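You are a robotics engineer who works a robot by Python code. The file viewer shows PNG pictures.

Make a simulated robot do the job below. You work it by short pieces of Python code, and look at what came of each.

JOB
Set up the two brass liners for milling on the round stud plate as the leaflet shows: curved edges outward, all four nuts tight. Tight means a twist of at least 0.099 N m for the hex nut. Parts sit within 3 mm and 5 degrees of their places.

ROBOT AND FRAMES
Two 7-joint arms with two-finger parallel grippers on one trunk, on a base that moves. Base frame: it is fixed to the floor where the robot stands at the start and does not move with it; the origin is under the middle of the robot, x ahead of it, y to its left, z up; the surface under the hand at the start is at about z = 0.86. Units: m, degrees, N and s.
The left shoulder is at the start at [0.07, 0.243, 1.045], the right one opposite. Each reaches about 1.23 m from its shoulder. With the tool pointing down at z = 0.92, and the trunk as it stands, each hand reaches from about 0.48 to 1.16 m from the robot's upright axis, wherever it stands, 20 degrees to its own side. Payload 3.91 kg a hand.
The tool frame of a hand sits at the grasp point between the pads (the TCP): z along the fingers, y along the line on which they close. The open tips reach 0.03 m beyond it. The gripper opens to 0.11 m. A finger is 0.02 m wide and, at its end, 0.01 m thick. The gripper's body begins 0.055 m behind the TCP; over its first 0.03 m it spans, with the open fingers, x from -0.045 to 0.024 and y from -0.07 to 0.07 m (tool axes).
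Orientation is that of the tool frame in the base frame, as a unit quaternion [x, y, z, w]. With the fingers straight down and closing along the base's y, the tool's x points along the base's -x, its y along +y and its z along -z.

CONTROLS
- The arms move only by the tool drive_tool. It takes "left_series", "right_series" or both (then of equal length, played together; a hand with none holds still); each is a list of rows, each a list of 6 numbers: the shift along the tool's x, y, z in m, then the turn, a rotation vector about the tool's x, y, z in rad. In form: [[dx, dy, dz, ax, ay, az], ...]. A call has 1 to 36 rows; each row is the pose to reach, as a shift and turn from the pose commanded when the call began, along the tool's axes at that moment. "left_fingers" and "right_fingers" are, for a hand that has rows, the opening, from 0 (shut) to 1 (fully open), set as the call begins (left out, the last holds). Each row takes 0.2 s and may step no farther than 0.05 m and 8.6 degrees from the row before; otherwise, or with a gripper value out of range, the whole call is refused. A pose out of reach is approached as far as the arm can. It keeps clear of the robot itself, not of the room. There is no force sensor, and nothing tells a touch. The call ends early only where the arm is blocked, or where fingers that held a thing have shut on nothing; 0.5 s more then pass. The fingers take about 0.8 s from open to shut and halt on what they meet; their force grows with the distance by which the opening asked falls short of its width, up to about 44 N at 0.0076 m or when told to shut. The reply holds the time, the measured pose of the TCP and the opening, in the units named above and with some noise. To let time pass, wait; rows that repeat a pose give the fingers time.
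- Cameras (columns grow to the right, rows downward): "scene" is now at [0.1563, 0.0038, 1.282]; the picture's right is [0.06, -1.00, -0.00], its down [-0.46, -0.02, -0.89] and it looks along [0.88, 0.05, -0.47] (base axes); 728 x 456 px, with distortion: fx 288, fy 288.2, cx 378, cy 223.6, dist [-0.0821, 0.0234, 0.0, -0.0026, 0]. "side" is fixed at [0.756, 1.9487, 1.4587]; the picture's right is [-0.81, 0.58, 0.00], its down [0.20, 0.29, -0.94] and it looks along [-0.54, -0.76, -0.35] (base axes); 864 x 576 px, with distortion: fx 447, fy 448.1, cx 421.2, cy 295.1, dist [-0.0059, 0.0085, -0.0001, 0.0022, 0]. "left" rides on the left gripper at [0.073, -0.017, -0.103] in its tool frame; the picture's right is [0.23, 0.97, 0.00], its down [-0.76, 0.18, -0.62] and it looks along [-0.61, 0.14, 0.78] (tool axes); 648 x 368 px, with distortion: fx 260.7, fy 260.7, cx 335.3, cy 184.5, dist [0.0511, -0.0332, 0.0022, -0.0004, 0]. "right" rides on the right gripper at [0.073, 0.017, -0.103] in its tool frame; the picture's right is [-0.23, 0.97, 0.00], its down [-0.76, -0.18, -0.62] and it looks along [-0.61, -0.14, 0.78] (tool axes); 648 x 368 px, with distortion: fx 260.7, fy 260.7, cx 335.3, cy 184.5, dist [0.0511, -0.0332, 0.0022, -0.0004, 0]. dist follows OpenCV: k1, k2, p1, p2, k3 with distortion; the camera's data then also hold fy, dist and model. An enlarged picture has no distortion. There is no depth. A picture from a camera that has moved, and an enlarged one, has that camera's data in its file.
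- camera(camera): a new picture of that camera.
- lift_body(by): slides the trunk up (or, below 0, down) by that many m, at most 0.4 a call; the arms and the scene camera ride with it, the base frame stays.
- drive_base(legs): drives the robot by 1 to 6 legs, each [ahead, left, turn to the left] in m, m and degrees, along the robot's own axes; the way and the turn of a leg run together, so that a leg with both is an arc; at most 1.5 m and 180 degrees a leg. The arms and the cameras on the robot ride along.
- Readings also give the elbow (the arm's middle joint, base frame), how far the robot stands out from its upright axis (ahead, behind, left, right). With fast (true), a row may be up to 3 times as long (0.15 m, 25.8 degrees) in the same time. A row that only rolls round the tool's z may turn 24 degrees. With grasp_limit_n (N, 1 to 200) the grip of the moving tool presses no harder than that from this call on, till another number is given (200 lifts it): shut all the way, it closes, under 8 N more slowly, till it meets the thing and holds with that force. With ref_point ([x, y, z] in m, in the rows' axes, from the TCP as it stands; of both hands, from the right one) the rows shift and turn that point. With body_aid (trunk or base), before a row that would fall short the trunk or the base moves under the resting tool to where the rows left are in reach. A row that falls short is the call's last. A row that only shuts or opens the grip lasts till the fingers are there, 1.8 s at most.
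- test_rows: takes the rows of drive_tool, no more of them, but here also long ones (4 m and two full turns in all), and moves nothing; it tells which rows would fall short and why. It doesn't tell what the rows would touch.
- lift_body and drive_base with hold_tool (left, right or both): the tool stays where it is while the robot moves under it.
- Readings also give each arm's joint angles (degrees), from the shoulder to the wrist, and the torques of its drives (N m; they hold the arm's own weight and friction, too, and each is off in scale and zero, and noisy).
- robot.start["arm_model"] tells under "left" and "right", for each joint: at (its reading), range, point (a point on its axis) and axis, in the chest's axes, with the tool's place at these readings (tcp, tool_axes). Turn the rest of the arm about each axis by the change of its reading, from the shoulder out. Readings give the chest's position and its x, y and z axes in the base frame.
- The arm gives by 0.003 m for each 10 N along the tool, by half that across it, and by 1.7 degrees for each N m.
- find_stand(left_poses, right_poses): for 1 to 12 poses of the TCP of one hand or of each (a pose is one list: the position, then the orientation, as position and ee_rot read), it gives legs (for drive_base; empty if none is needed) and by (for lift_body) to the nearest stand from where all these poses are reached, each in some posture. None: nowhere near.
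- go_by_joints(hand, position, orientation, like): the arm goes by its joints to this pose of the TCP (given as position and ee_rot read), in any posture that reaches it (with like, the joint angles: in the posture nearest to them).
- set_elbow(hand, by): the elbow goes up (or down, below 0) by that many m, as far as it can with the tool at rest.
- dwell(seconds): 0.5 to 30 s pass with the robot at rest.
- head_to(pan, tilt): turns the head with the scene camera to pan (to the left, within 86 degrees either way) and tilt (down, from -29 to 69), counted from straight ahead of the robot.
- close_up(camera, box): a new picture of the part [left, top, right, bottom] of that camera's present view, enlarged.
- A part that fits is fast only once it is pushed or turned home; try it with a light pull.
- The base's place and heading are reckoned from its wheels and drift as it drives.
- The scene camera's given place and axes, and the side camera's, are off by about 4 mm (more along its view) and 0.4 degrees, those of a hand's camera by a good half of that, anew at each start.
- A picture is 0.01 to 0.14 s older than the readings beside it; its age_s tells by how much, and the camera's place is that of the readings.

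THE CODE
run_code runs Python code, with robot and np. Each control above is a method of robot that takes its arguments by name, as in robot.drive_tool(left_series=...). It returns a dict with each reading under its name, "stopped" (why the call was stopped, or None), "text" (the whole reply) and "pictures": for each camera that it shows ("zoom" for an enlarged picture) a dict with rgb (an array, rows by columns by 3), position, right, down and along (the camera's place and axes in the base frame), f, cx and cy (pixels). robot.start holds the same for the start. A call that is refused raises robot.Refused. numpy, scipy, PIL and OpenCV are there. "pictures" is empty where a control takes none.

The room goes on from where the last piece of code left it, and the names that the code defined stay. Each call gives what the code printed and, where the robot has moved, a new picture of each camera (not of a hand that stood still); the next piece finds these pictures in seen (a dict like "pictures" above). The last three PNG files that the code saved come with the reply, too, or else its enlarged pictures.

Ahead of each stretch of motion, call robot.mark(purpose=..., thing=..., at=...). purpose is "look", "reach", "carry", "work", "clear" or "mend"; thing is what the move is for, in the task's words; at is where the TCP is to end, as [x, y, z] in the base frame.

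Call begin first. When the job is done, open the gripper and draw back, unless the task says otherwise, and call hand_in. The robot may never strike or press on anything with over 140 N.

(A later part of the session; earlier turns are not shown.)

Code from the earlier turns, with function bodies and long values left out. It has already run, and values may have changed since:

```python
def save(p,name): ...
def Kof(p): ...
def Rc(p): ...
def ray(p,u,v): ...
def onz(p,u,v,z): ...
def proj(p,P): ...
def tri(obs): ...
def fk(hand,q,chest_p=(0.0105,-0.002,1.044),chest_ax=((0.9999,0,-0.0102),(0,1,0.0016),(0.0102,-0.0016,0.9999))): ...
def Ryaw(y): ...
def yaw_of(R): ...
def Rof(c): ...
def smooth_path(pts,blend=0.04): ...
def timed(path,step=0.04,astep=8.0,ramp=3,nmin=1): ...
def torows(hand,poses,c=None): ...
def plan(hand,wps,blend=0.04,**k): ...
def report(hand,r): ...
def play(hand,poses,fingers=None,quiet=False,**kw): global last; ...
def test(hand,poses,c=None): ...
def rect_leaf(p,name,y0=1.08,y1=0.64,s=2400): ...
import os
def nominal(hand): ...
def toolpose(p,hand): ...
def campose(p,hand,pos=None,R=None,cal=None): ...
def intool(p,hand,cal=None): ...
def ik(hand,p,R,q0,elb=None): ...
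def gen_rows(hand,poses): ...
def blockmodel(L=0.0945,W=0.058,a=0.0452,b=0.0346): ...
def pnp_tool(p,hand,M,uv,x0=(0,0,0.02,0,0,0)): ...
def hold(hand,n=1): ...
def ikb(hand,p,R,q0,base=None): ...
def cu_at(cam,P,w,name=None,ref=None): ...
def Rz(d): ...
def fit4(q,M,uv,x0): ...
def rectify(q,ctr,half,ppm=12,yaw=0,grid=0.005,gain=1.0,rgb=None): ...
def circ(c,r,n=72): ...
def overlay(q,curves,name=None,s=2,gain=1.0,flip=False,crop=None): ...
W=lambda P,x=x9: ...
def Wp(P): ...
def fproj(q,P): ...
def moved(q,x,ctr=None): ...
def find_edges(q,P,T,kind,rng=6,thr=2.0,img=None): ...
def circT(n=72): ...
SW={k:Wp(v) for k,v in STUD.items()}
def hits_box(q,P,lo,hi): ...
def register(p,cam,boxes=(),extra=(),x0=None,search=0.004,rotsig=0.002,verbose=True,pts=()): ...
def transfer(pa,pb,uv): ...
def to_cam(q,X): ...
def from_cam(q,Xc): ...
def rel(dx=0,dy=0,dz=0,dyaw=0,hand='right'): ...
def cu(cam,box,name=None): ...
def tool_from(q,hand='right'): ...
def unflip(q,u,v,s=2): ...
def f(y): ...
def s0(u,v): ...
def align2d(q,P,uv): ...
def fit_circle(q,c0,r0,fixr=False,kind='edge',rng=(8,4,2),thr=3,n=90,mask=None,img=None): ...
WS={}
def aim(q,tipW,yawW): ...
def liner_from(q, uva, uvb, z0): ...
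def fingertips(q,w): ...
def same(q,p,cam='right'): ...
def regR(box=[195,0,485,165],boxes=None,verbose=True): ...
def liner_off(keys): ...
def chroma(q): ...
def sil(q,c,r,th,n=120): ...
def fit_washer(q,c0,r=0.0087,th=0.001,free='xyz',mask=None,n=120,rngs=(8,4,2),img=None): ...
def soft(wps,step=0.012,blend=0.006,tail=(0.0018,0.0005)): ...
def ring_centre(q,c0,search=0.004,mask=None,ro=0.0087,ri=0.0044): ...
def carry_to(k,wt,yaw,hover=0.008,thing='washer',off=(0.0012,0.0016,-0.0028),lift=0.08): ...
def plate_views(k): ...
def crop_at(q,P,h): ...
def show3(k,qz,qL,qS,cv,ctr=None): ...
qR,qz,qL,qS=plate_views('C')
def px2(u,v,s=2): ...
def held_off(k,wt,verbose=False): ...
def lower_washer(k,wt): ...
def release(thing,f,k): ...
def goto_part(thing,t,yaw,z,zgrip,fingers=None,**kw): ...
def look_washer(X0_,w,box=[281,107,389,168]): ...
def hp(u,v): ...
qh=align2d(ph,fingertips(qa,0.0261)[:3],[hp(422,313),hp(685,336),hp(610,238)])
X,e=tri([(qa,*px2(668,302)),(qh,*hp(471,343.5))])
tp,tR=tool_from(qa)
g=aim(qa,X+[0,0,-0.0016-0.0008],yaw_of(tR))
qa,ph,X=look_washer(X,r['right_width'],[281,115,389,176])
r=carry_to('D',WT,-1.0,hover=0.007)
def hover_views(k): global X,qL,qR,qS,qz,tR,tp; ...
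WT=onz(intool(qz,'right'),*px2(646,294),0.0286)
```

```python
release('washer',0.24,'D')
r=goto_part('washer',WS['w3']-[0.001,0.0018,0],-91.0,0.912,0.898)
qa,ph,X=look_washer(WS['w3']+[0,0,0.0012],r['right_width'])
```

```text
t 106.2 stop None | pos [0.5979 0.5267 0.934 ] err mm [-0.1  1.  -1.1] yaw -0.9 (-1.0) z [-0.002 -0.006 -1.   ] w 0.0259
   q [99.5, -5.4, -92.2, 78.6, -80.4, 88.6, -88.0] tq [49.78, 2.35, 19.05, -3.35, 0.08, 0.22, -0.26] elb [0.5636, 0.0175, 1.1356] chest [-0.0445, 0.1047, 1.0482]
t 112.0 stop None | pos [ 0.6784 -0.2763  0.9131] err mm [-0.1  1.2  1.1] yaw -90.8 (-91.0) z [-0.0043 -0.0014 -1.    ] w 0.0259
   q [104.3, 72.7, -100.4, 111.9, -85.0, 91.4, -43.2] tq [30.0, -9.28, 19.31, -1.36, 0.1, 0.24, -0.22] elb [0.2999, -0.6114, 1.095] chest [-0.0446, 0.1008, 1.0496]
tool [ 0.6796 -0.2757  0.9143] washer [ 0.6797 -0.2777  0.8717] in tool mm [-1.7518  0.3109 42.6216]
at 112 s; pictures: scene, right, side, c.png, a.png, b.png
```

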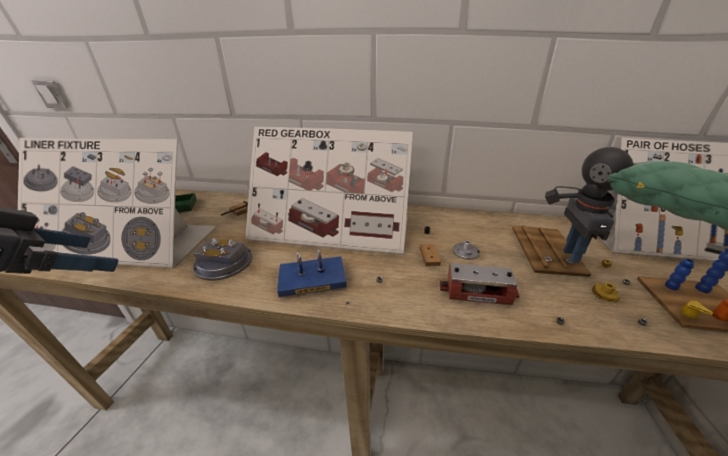

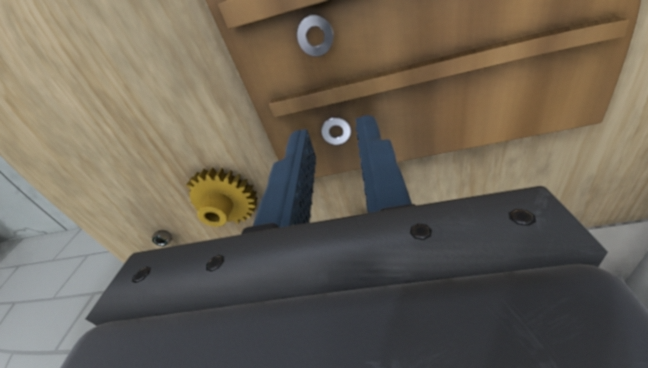

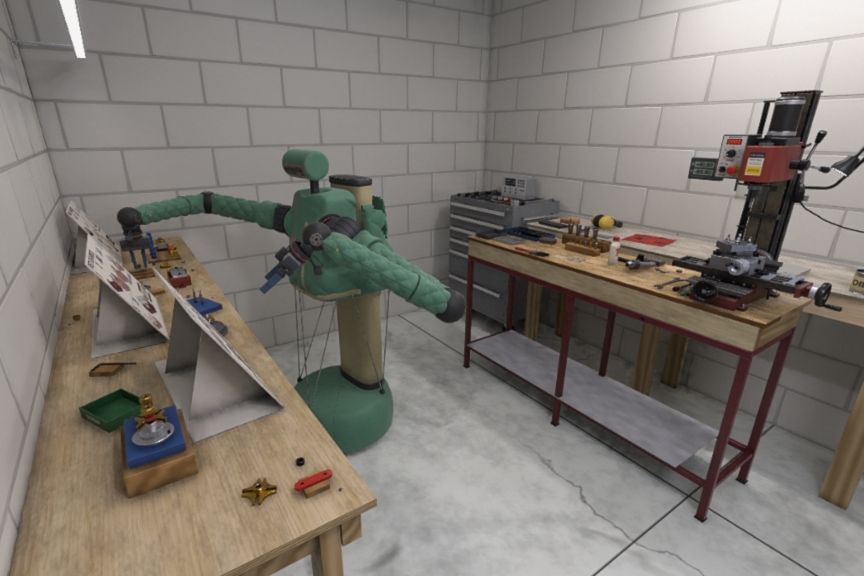

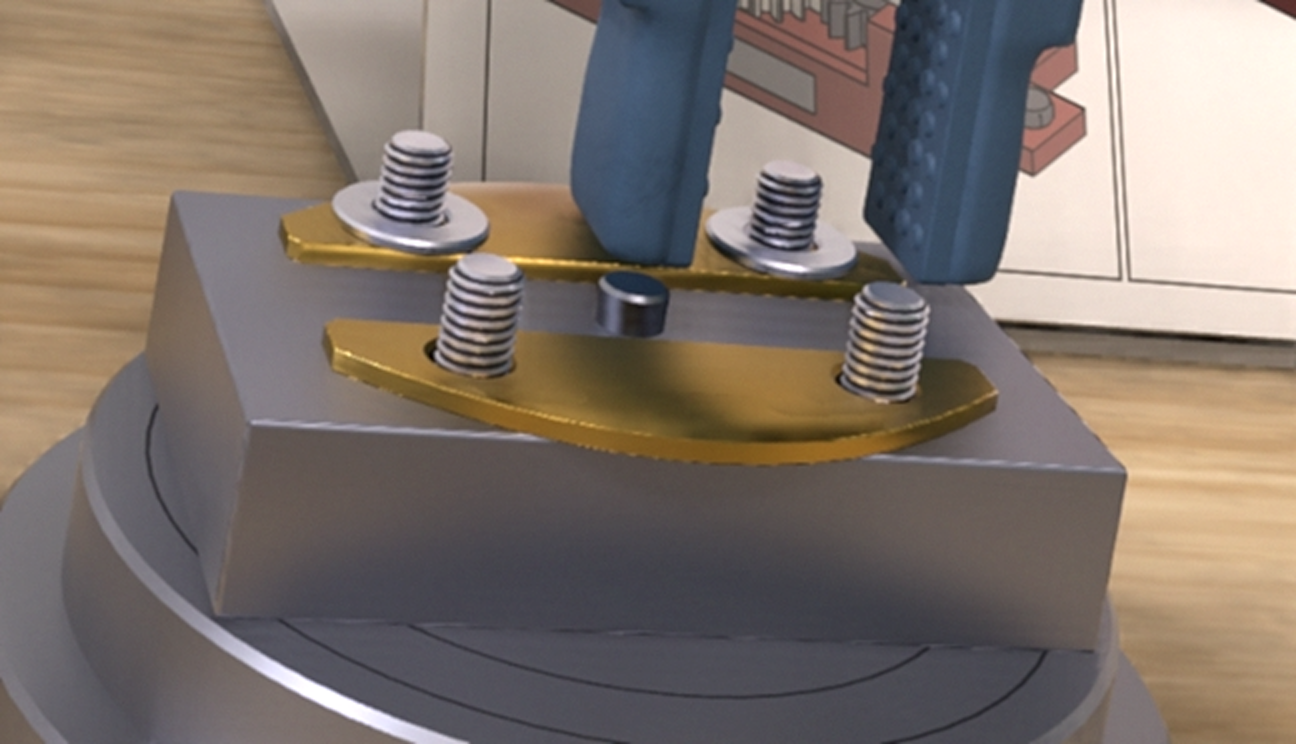

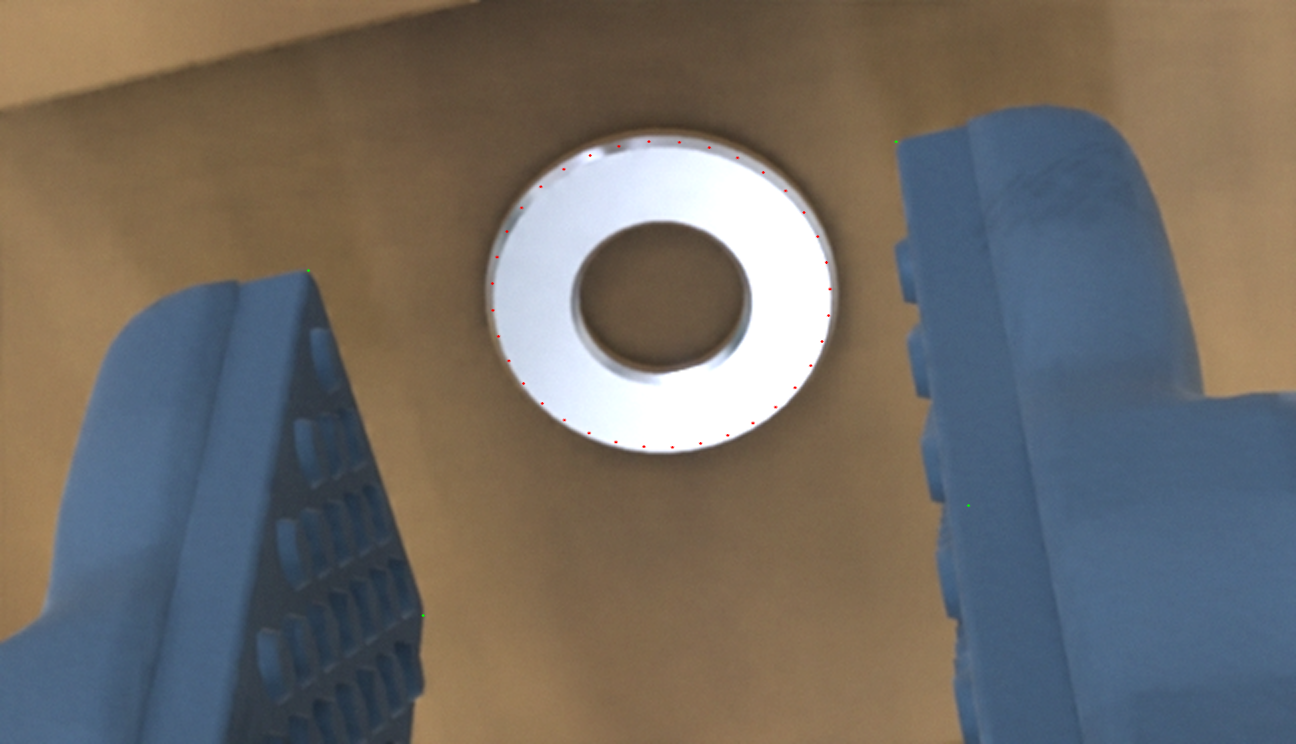

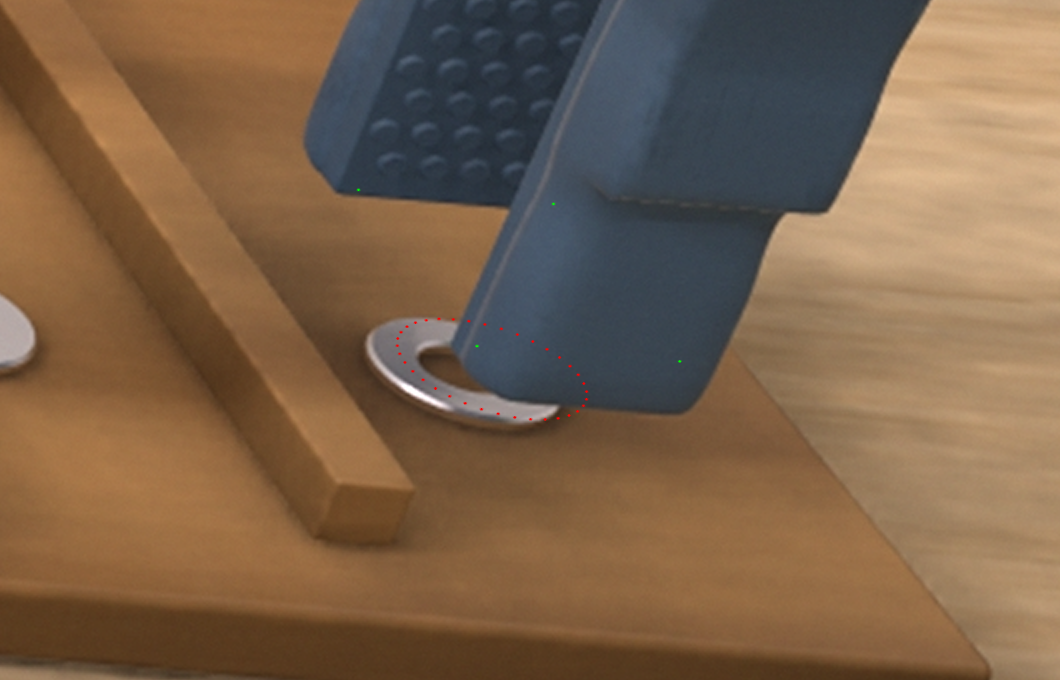

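```python
tp,tR=tool_from(qa); X=onz(qa,*px2(662,302),X[2])
g=aim(qa,X+[-0.0004,0,-0.0016-0.0008],yaw_of(tR)); print(g)
r=play('right',soft([g+[0,0,0.007,0],g],step=0.008))
qa,ph,X1=look_washer(X,r['right_width'],[281,115,389,176]); os.replace('a.png','c.png')
assert np.linalg.norm(X1-X)<0.003
r=play('right',hold('right'),fingers=0.0)
qa,ph,X=look_washer(X,r['right_width'],[281,115,389,176])
```

```text
[  0.6783  -0.2795   0.897  -91.    ]
t 113.1 stop None | pos [ 0.6775 -0.2777  0.901 ] err mm [-0.8  1.8  4. ] yaw -90.8 (-91.0) z [-0.0014 -0.0014 -1.    ] w 0.0259
   q [103.2, 73.0, -100.7, 112.2, -85.8, 90.3, -43.3] tq [28.33, -8.65, 18.01, -1.26, 0.07, 0.2, -0.32] elb [0.298, -0.6112, 1.0874] chest [-0.0449, 0.1009, 1.0496]
tool [ 0.677  -0.2795  0.8988] washer [ 0.6784 -0.2787  0.8717] in tool mm [ 0.9006  1.4926 27.062 ]
t 114.3 stop None | pos [ 0.6776 -0.2779  0.901 ] err mm [-0.7  1.6  4. ] yaw -90.8 (-91.0) z [ 0.  0. -1.] w 0.0174
   q [103.2, 73.0, -100.6, 112.2, -85.9, 90.2, -43.3] tq [28.28, -9.61, 17.6, -1.13, 0.19, 0.14, -0.26] elb [0.298, -0.6112, 1.0874] chest [-0.045, 0.1008, 1.0496]
tool [ 0.6771 -0.2796  0.8987] washer [ 0.6774 -0.2786  0.8717] in tool mm [ 1.1153  0.3385 26.9909]
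at 114 s; pictures: scene, right, side, c.png, a.png, b.png
```

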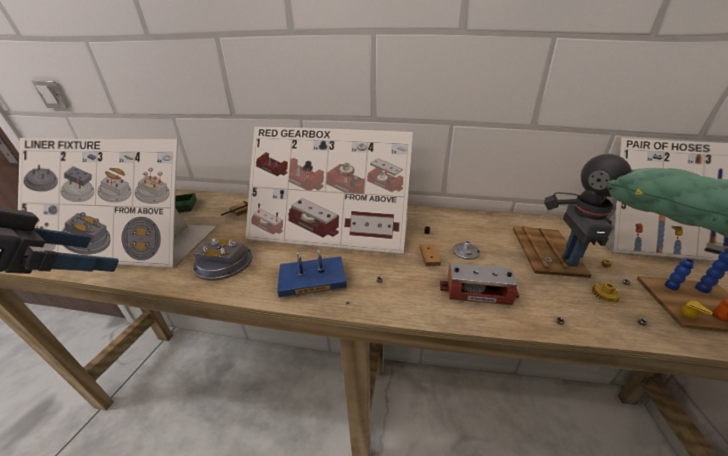

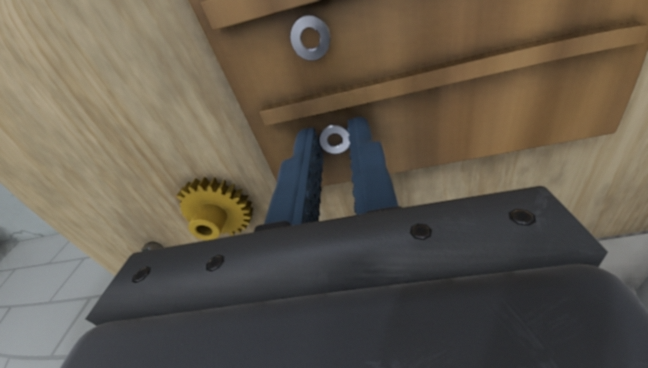

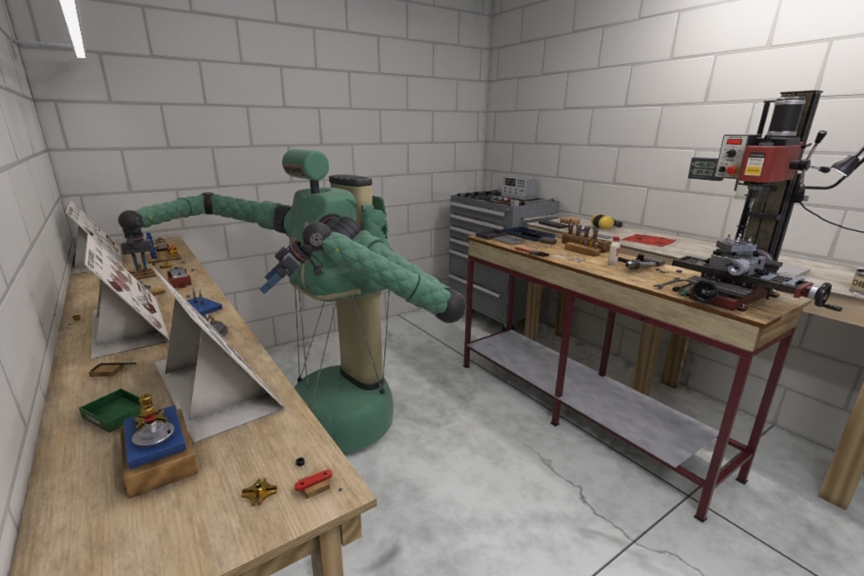

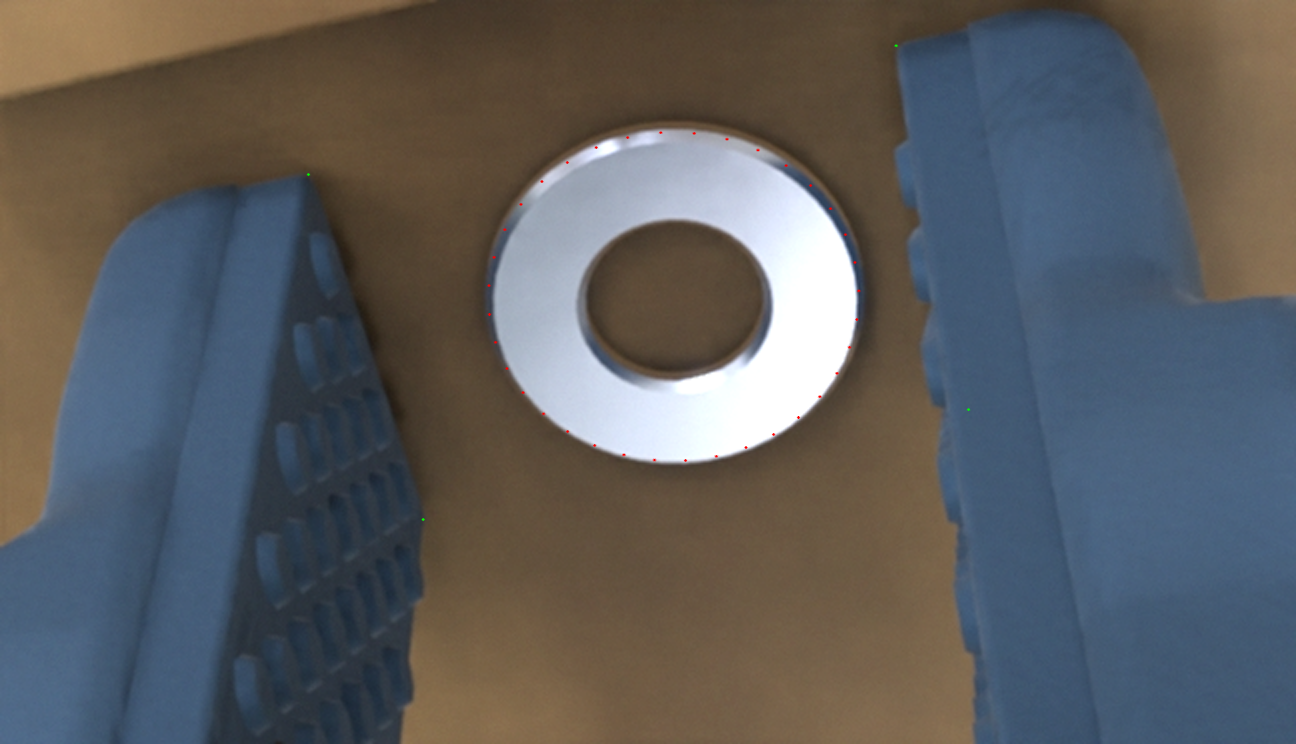

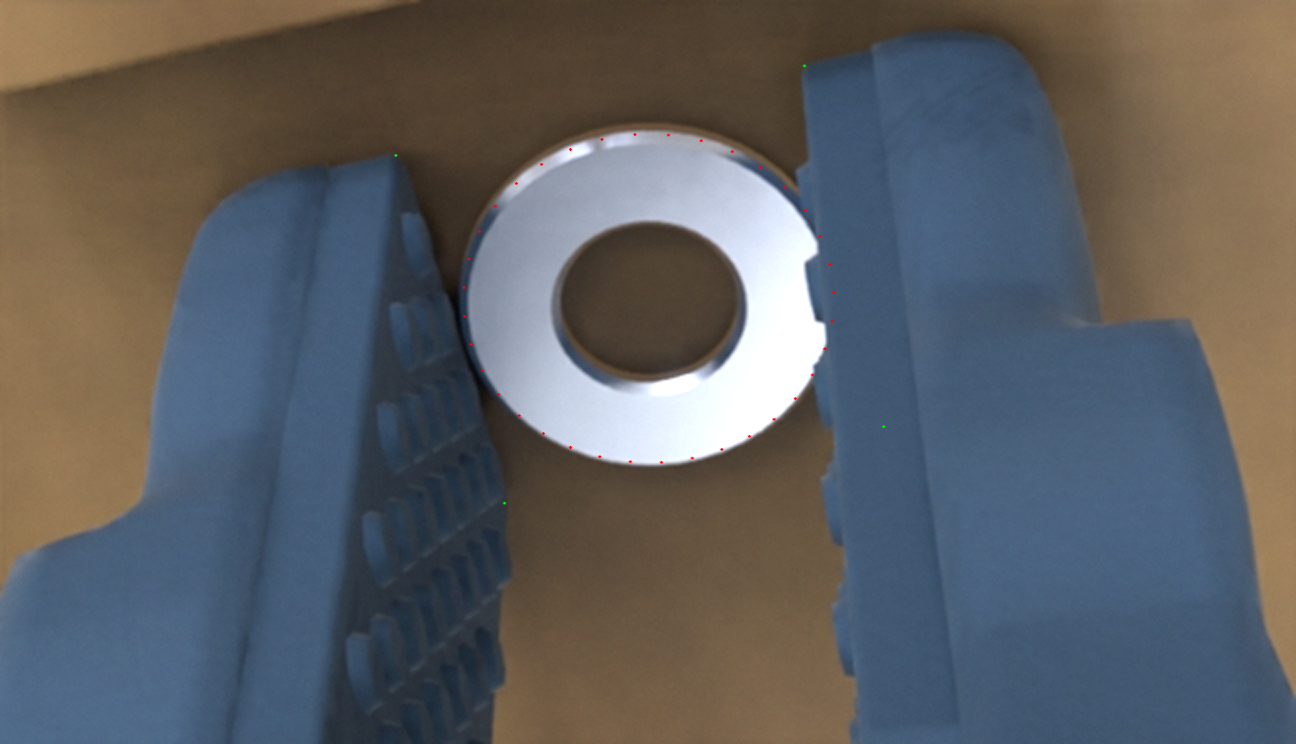

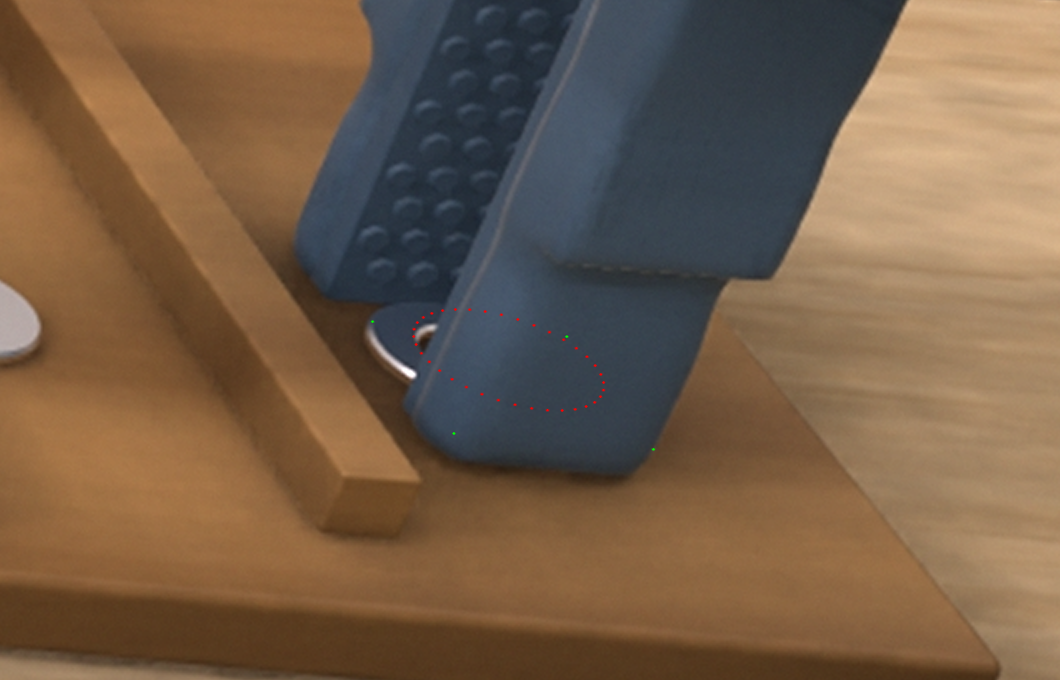

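```python
WT=onz(intool(qa,'right'),*px2(649,309),0.0286); print(WT*1e3)
r=carry_to('B',WT,-1.0,hover=0.007,off=(0.0011,0.0018,-0.0027))
hover_views('B')
```

```text
[-0.0238  0.1083 28.6   ]
t 120.1 stop None | pos [0.5636 0.5714 0.9488] err mm [-0.1  0.4 -1.2] yaw -1.4 (-1.0) z [-0.0021 -0.008  -1.    ] w 0.0174
   q [100.5, -10.5, -91.3, 75.5, -79.5, 89.5, -85.8] tq [48.37, 3.97, 19.0, -3.14, 0.05, 0.15, -0.26] elb [0.5435, 0.063, 1.1429] chest [-0.0452, 0.1059, 1.0485]
right reg [ 1.63 -0.26 -2.96  0.05 -0.04 -0.  ] n 96 / 96 res 0.01
left reg [-1.03 -0.42  0.51 -0.17  0.03  0.  ] n 96 / 96 res 0.01
scene reg [ 0.16 -0.27  0.07  0.11  0.04  0.  ] n 94 / 96 res 0.01
[-0.2677  0.3808  6.5045]
at 120 s; pictures: scene, right, side, a.png, b.png, c.png
```

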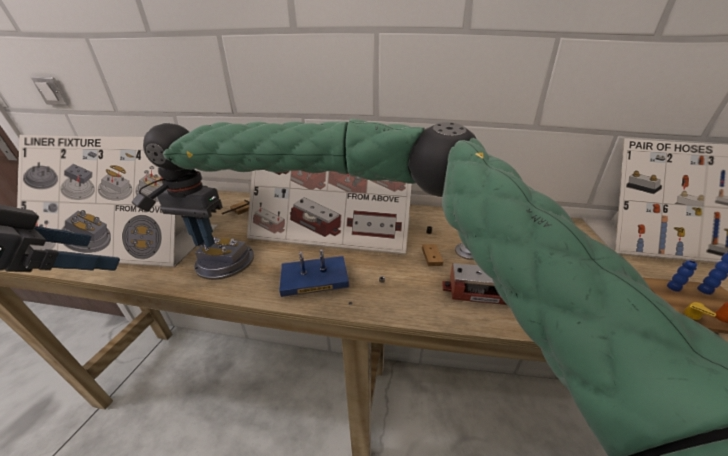

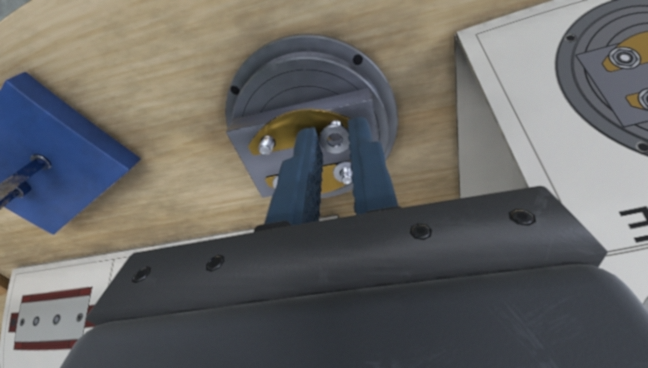

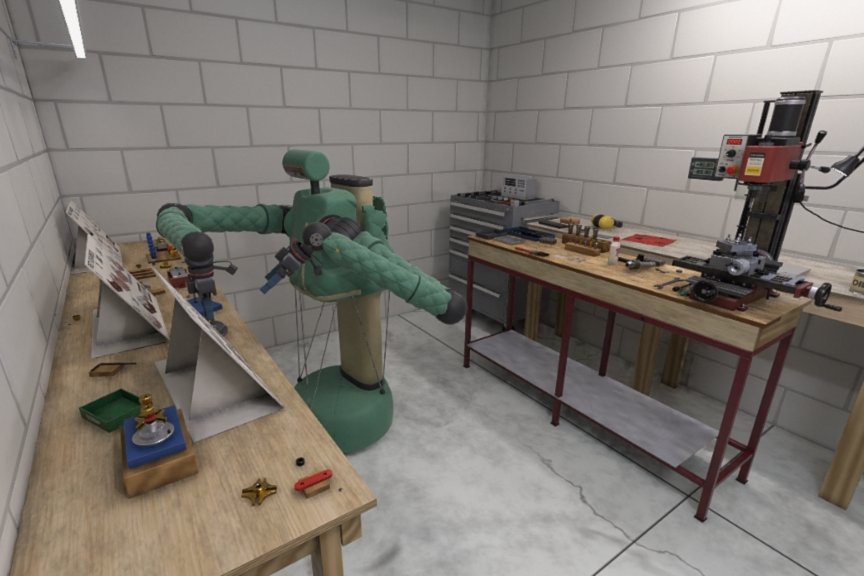

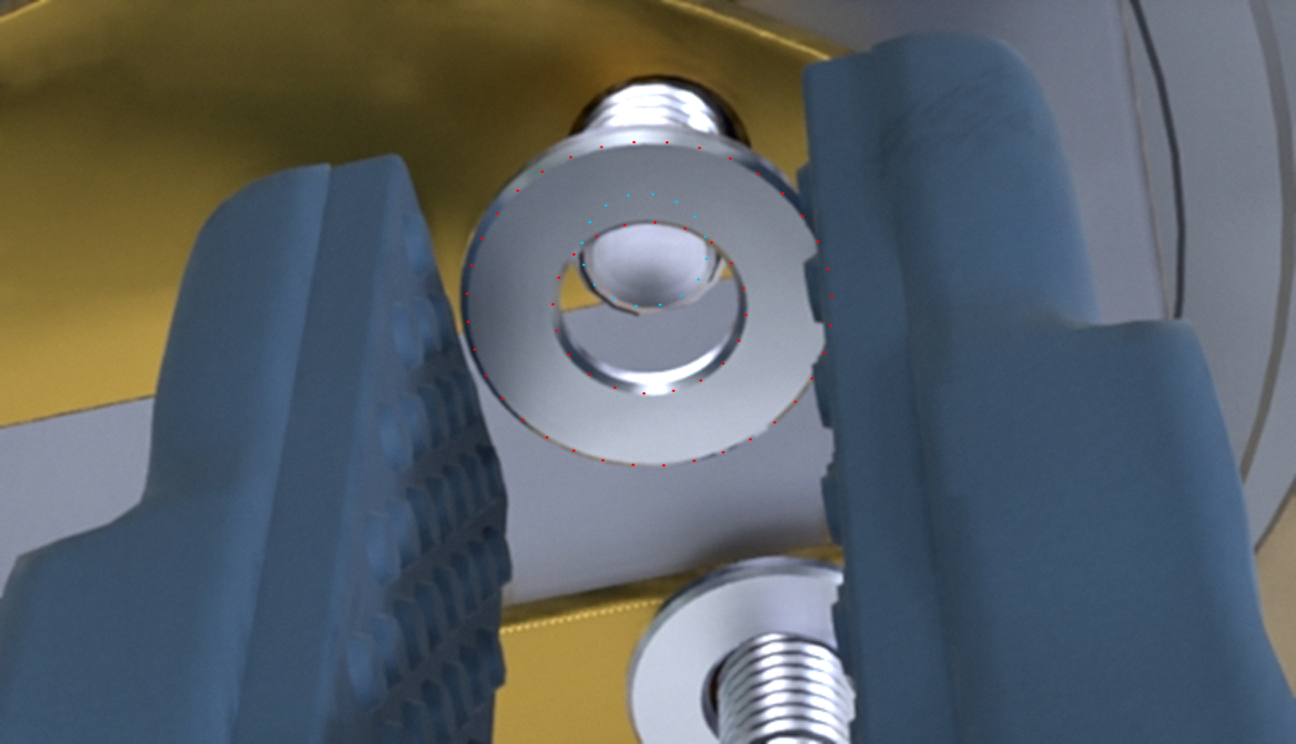

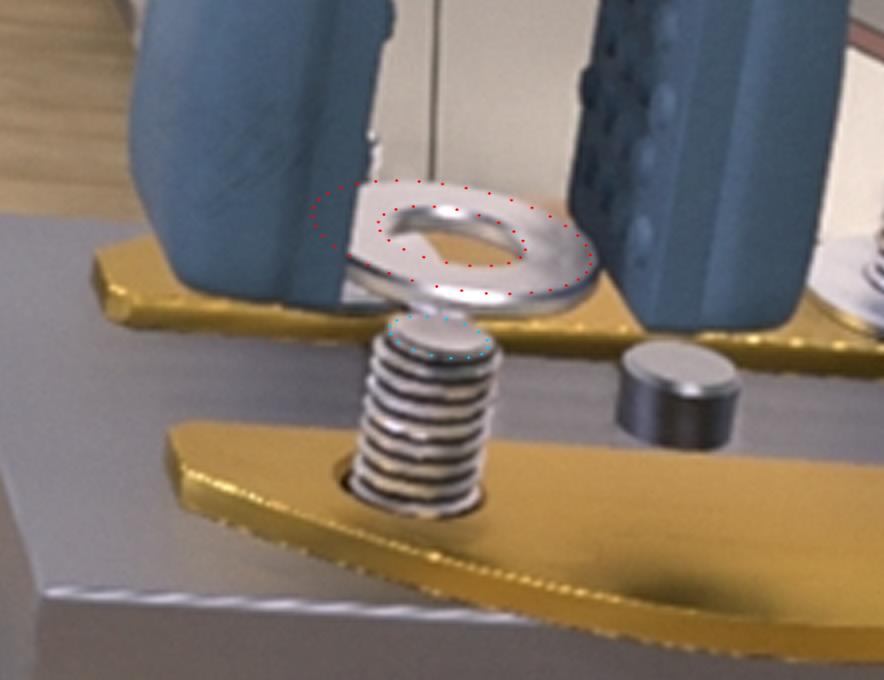

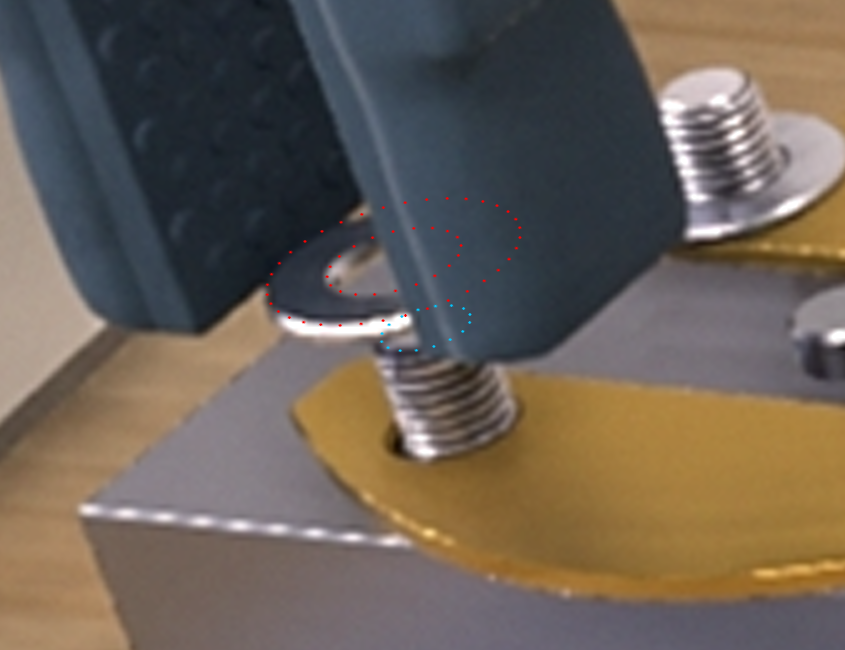

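```python
def lower_washer(k,wt):
    d,q=held_off(k,wt)
    zend=-0.0093+(0.03-wt[2])
    zs=[d[2]-0.0015,0.0035,0.002,0.0005,-0.0015,-0.004,zend+0.0007,zend]
    r=play('right',np.array([rel(-d[0],-d[1]+0.00025,z-d[2]) for z in zs]))
    d,q=held_off(k,wt)
    qR,qz,qL,qS=plate_views(k); show3(k,qz,qL,qS,[circ(SW[k]+d,0.0087,36),(circ(SW[k],0.0031,16),2)]); os.remove('c.png')
lower_washer('B',WT)
```

```text
held - stud mm [-0.28  0.39  6.55] tool z [-0.0011 -0.0077 -1.    ] yaw -1.4 off [ 0.85  2.41 -3.15]
t 122.0 stop None | pos [0.5629 0.5728 0.934 ] err mm [-1.1  2.  -1.5] yaw -0.8 (-1.0) z [-0.    -0.004 -1.   ] w 0.0174
   q [99.6, -10.4, -91.9, 75.8, -80.2, 88.7, -86.3] tq [47.09, 4.93, 17.88, -2.93, -0.04, 0.62, -0.28] elb [0.5478, 0.0626, 1.1353] chest [-0.0453, 0.106, 1.0485]
held - stud mm [ 0.38 -0.26 -7.16] tool z [ 0.0004 -0.006  -1.    ] yaw -0.9 off [ 1.19  1.85 -2.41]
right reg [ 2.02 -0.77 -2.08  0.08 -0.04 -0.  ] n 96 / 96 res 0.02
left reg [-0.59 -0.54  0.39 -0.19  0.06  0.  ] n 96 / 96 res 0.01
scene reg [ 0.24 -0.59 -0.01  0.03 -0.04 -0.  ] n 95 / 96 res 0.01
at 122 s; pictures: scene, right, side, a.png, b.png
```

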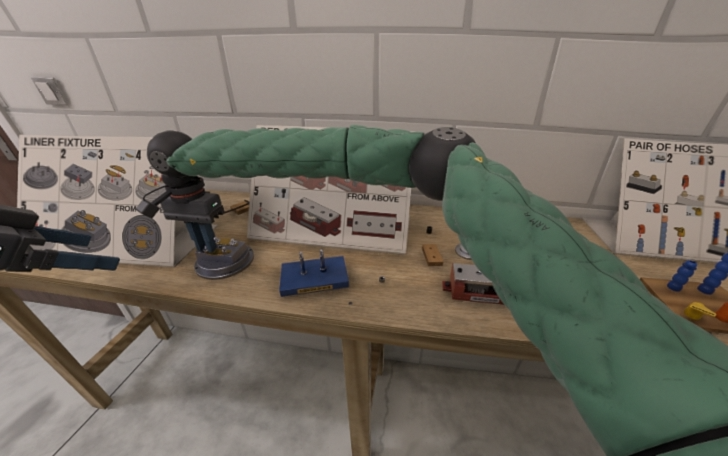

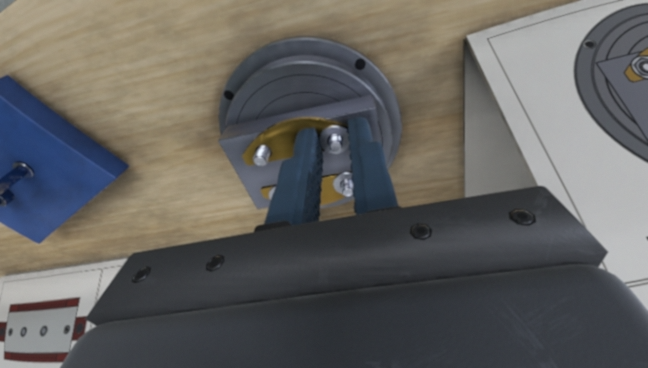

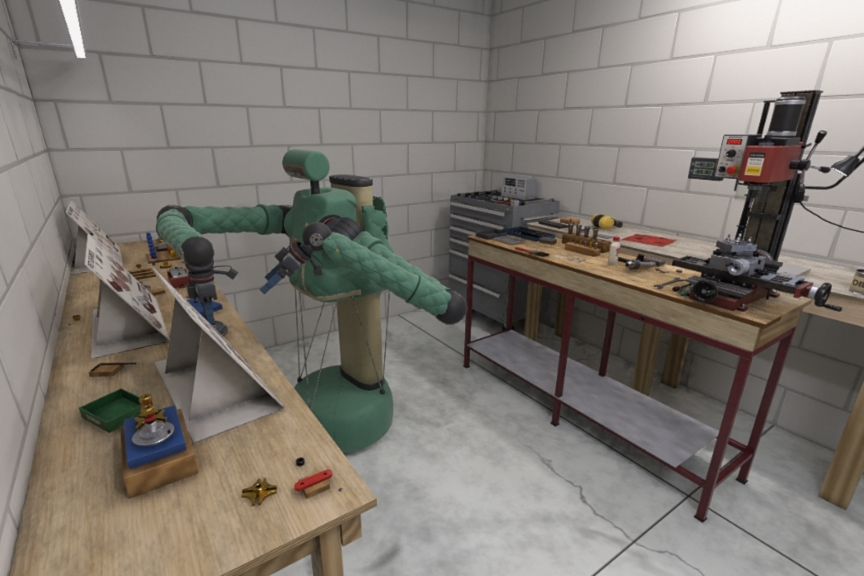

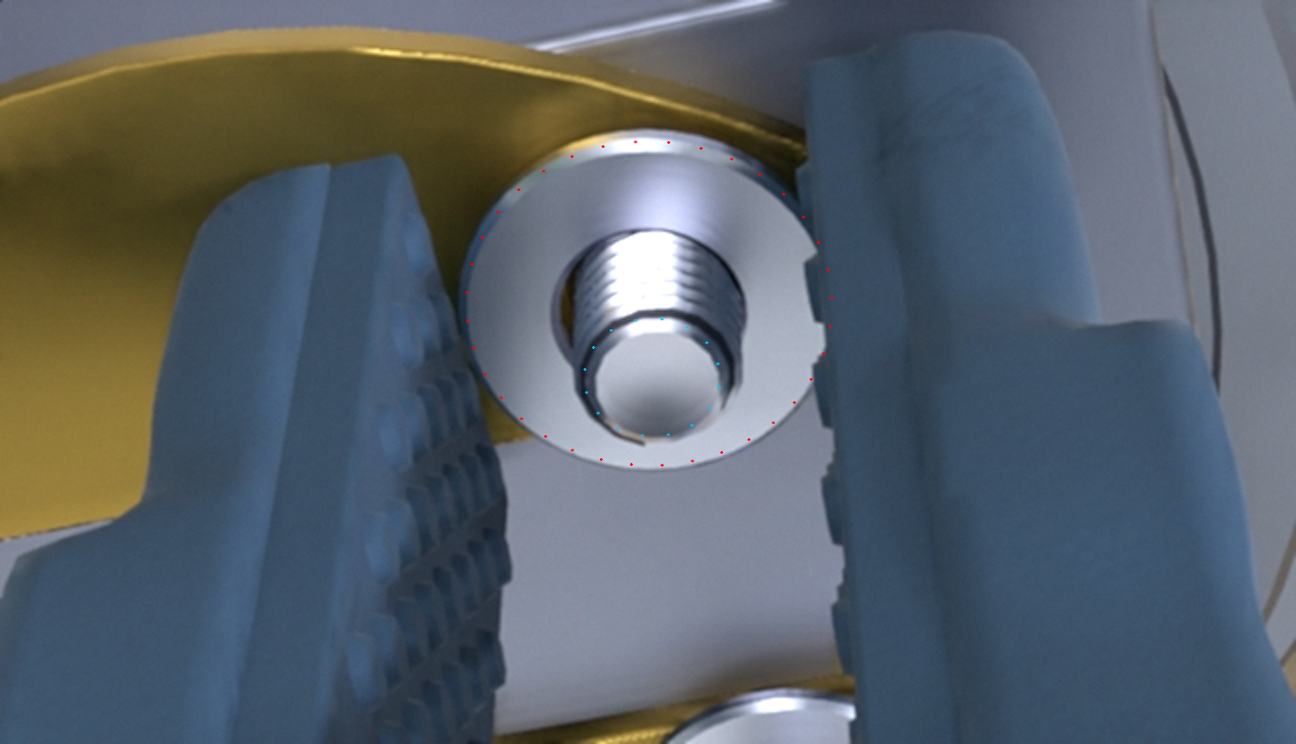

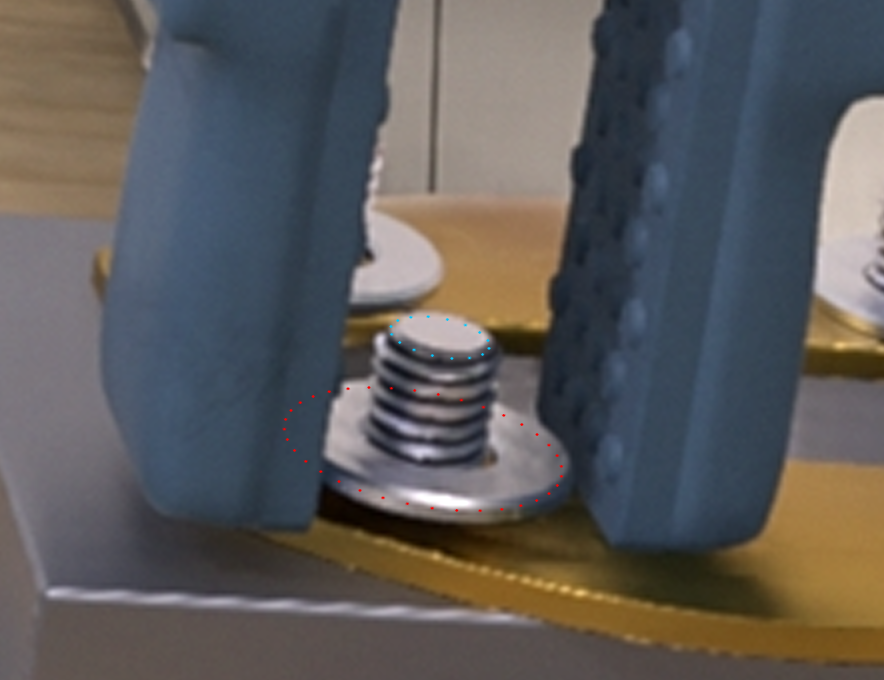

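```python
release('washer',0.24,'B')
r=goto_part('washer',WS['w1']-[0.0005,0.003,0],-91.0,0.914,0.898)
qa,ph,X=look_washer(WS['w1']+[0,0,0.0012],r['right_width'])
```

```text
t 122.6 stop None | pos [0.5633 0.5725 0.9342] err mm [-0.7  1.7 -1.3] yaw -0.8 (-1.0) z [-0.004 -0.004 -1.   ] w 0.0263
   q [99.6, -10.4, -91.9, 75.7, -80.1, 88.8, -86.3] tq [48.39, 2.66, 18.53, -3.32, 0.11, 0.35, -0.27] elb [0.5417, 0.0655, 1.1367] chest [-0.0451, 0.1058, 1.0485]
t 128.1 stop None | pos [ 0.6807 -0.2253  0.9153] err mm [-0.8  1.3  1.3] yaw -91.0 (-91.0) z [-0.0015 -0.0042 -1.    ] w 0.0263
   q [103.9, 68.7, -100.1, 113.1, -84.5, 90.5, -38.0] tq [32.08, -8.86, 19.05, -1.58, 0.01, 0.18, -0.26] elb [0.3314, -0.5922, 1.0993] chest [-0.0449, 0.1, 1.0501]
tool [ 0.6819 -0.2268  0.9166] washer [ 0.6804 -0.227   0.8717] in tool mm [-0.0075 -1.5251 44.9335]
at 128 s; pictures: scene, right, side, c.png, a.png, b.png
```

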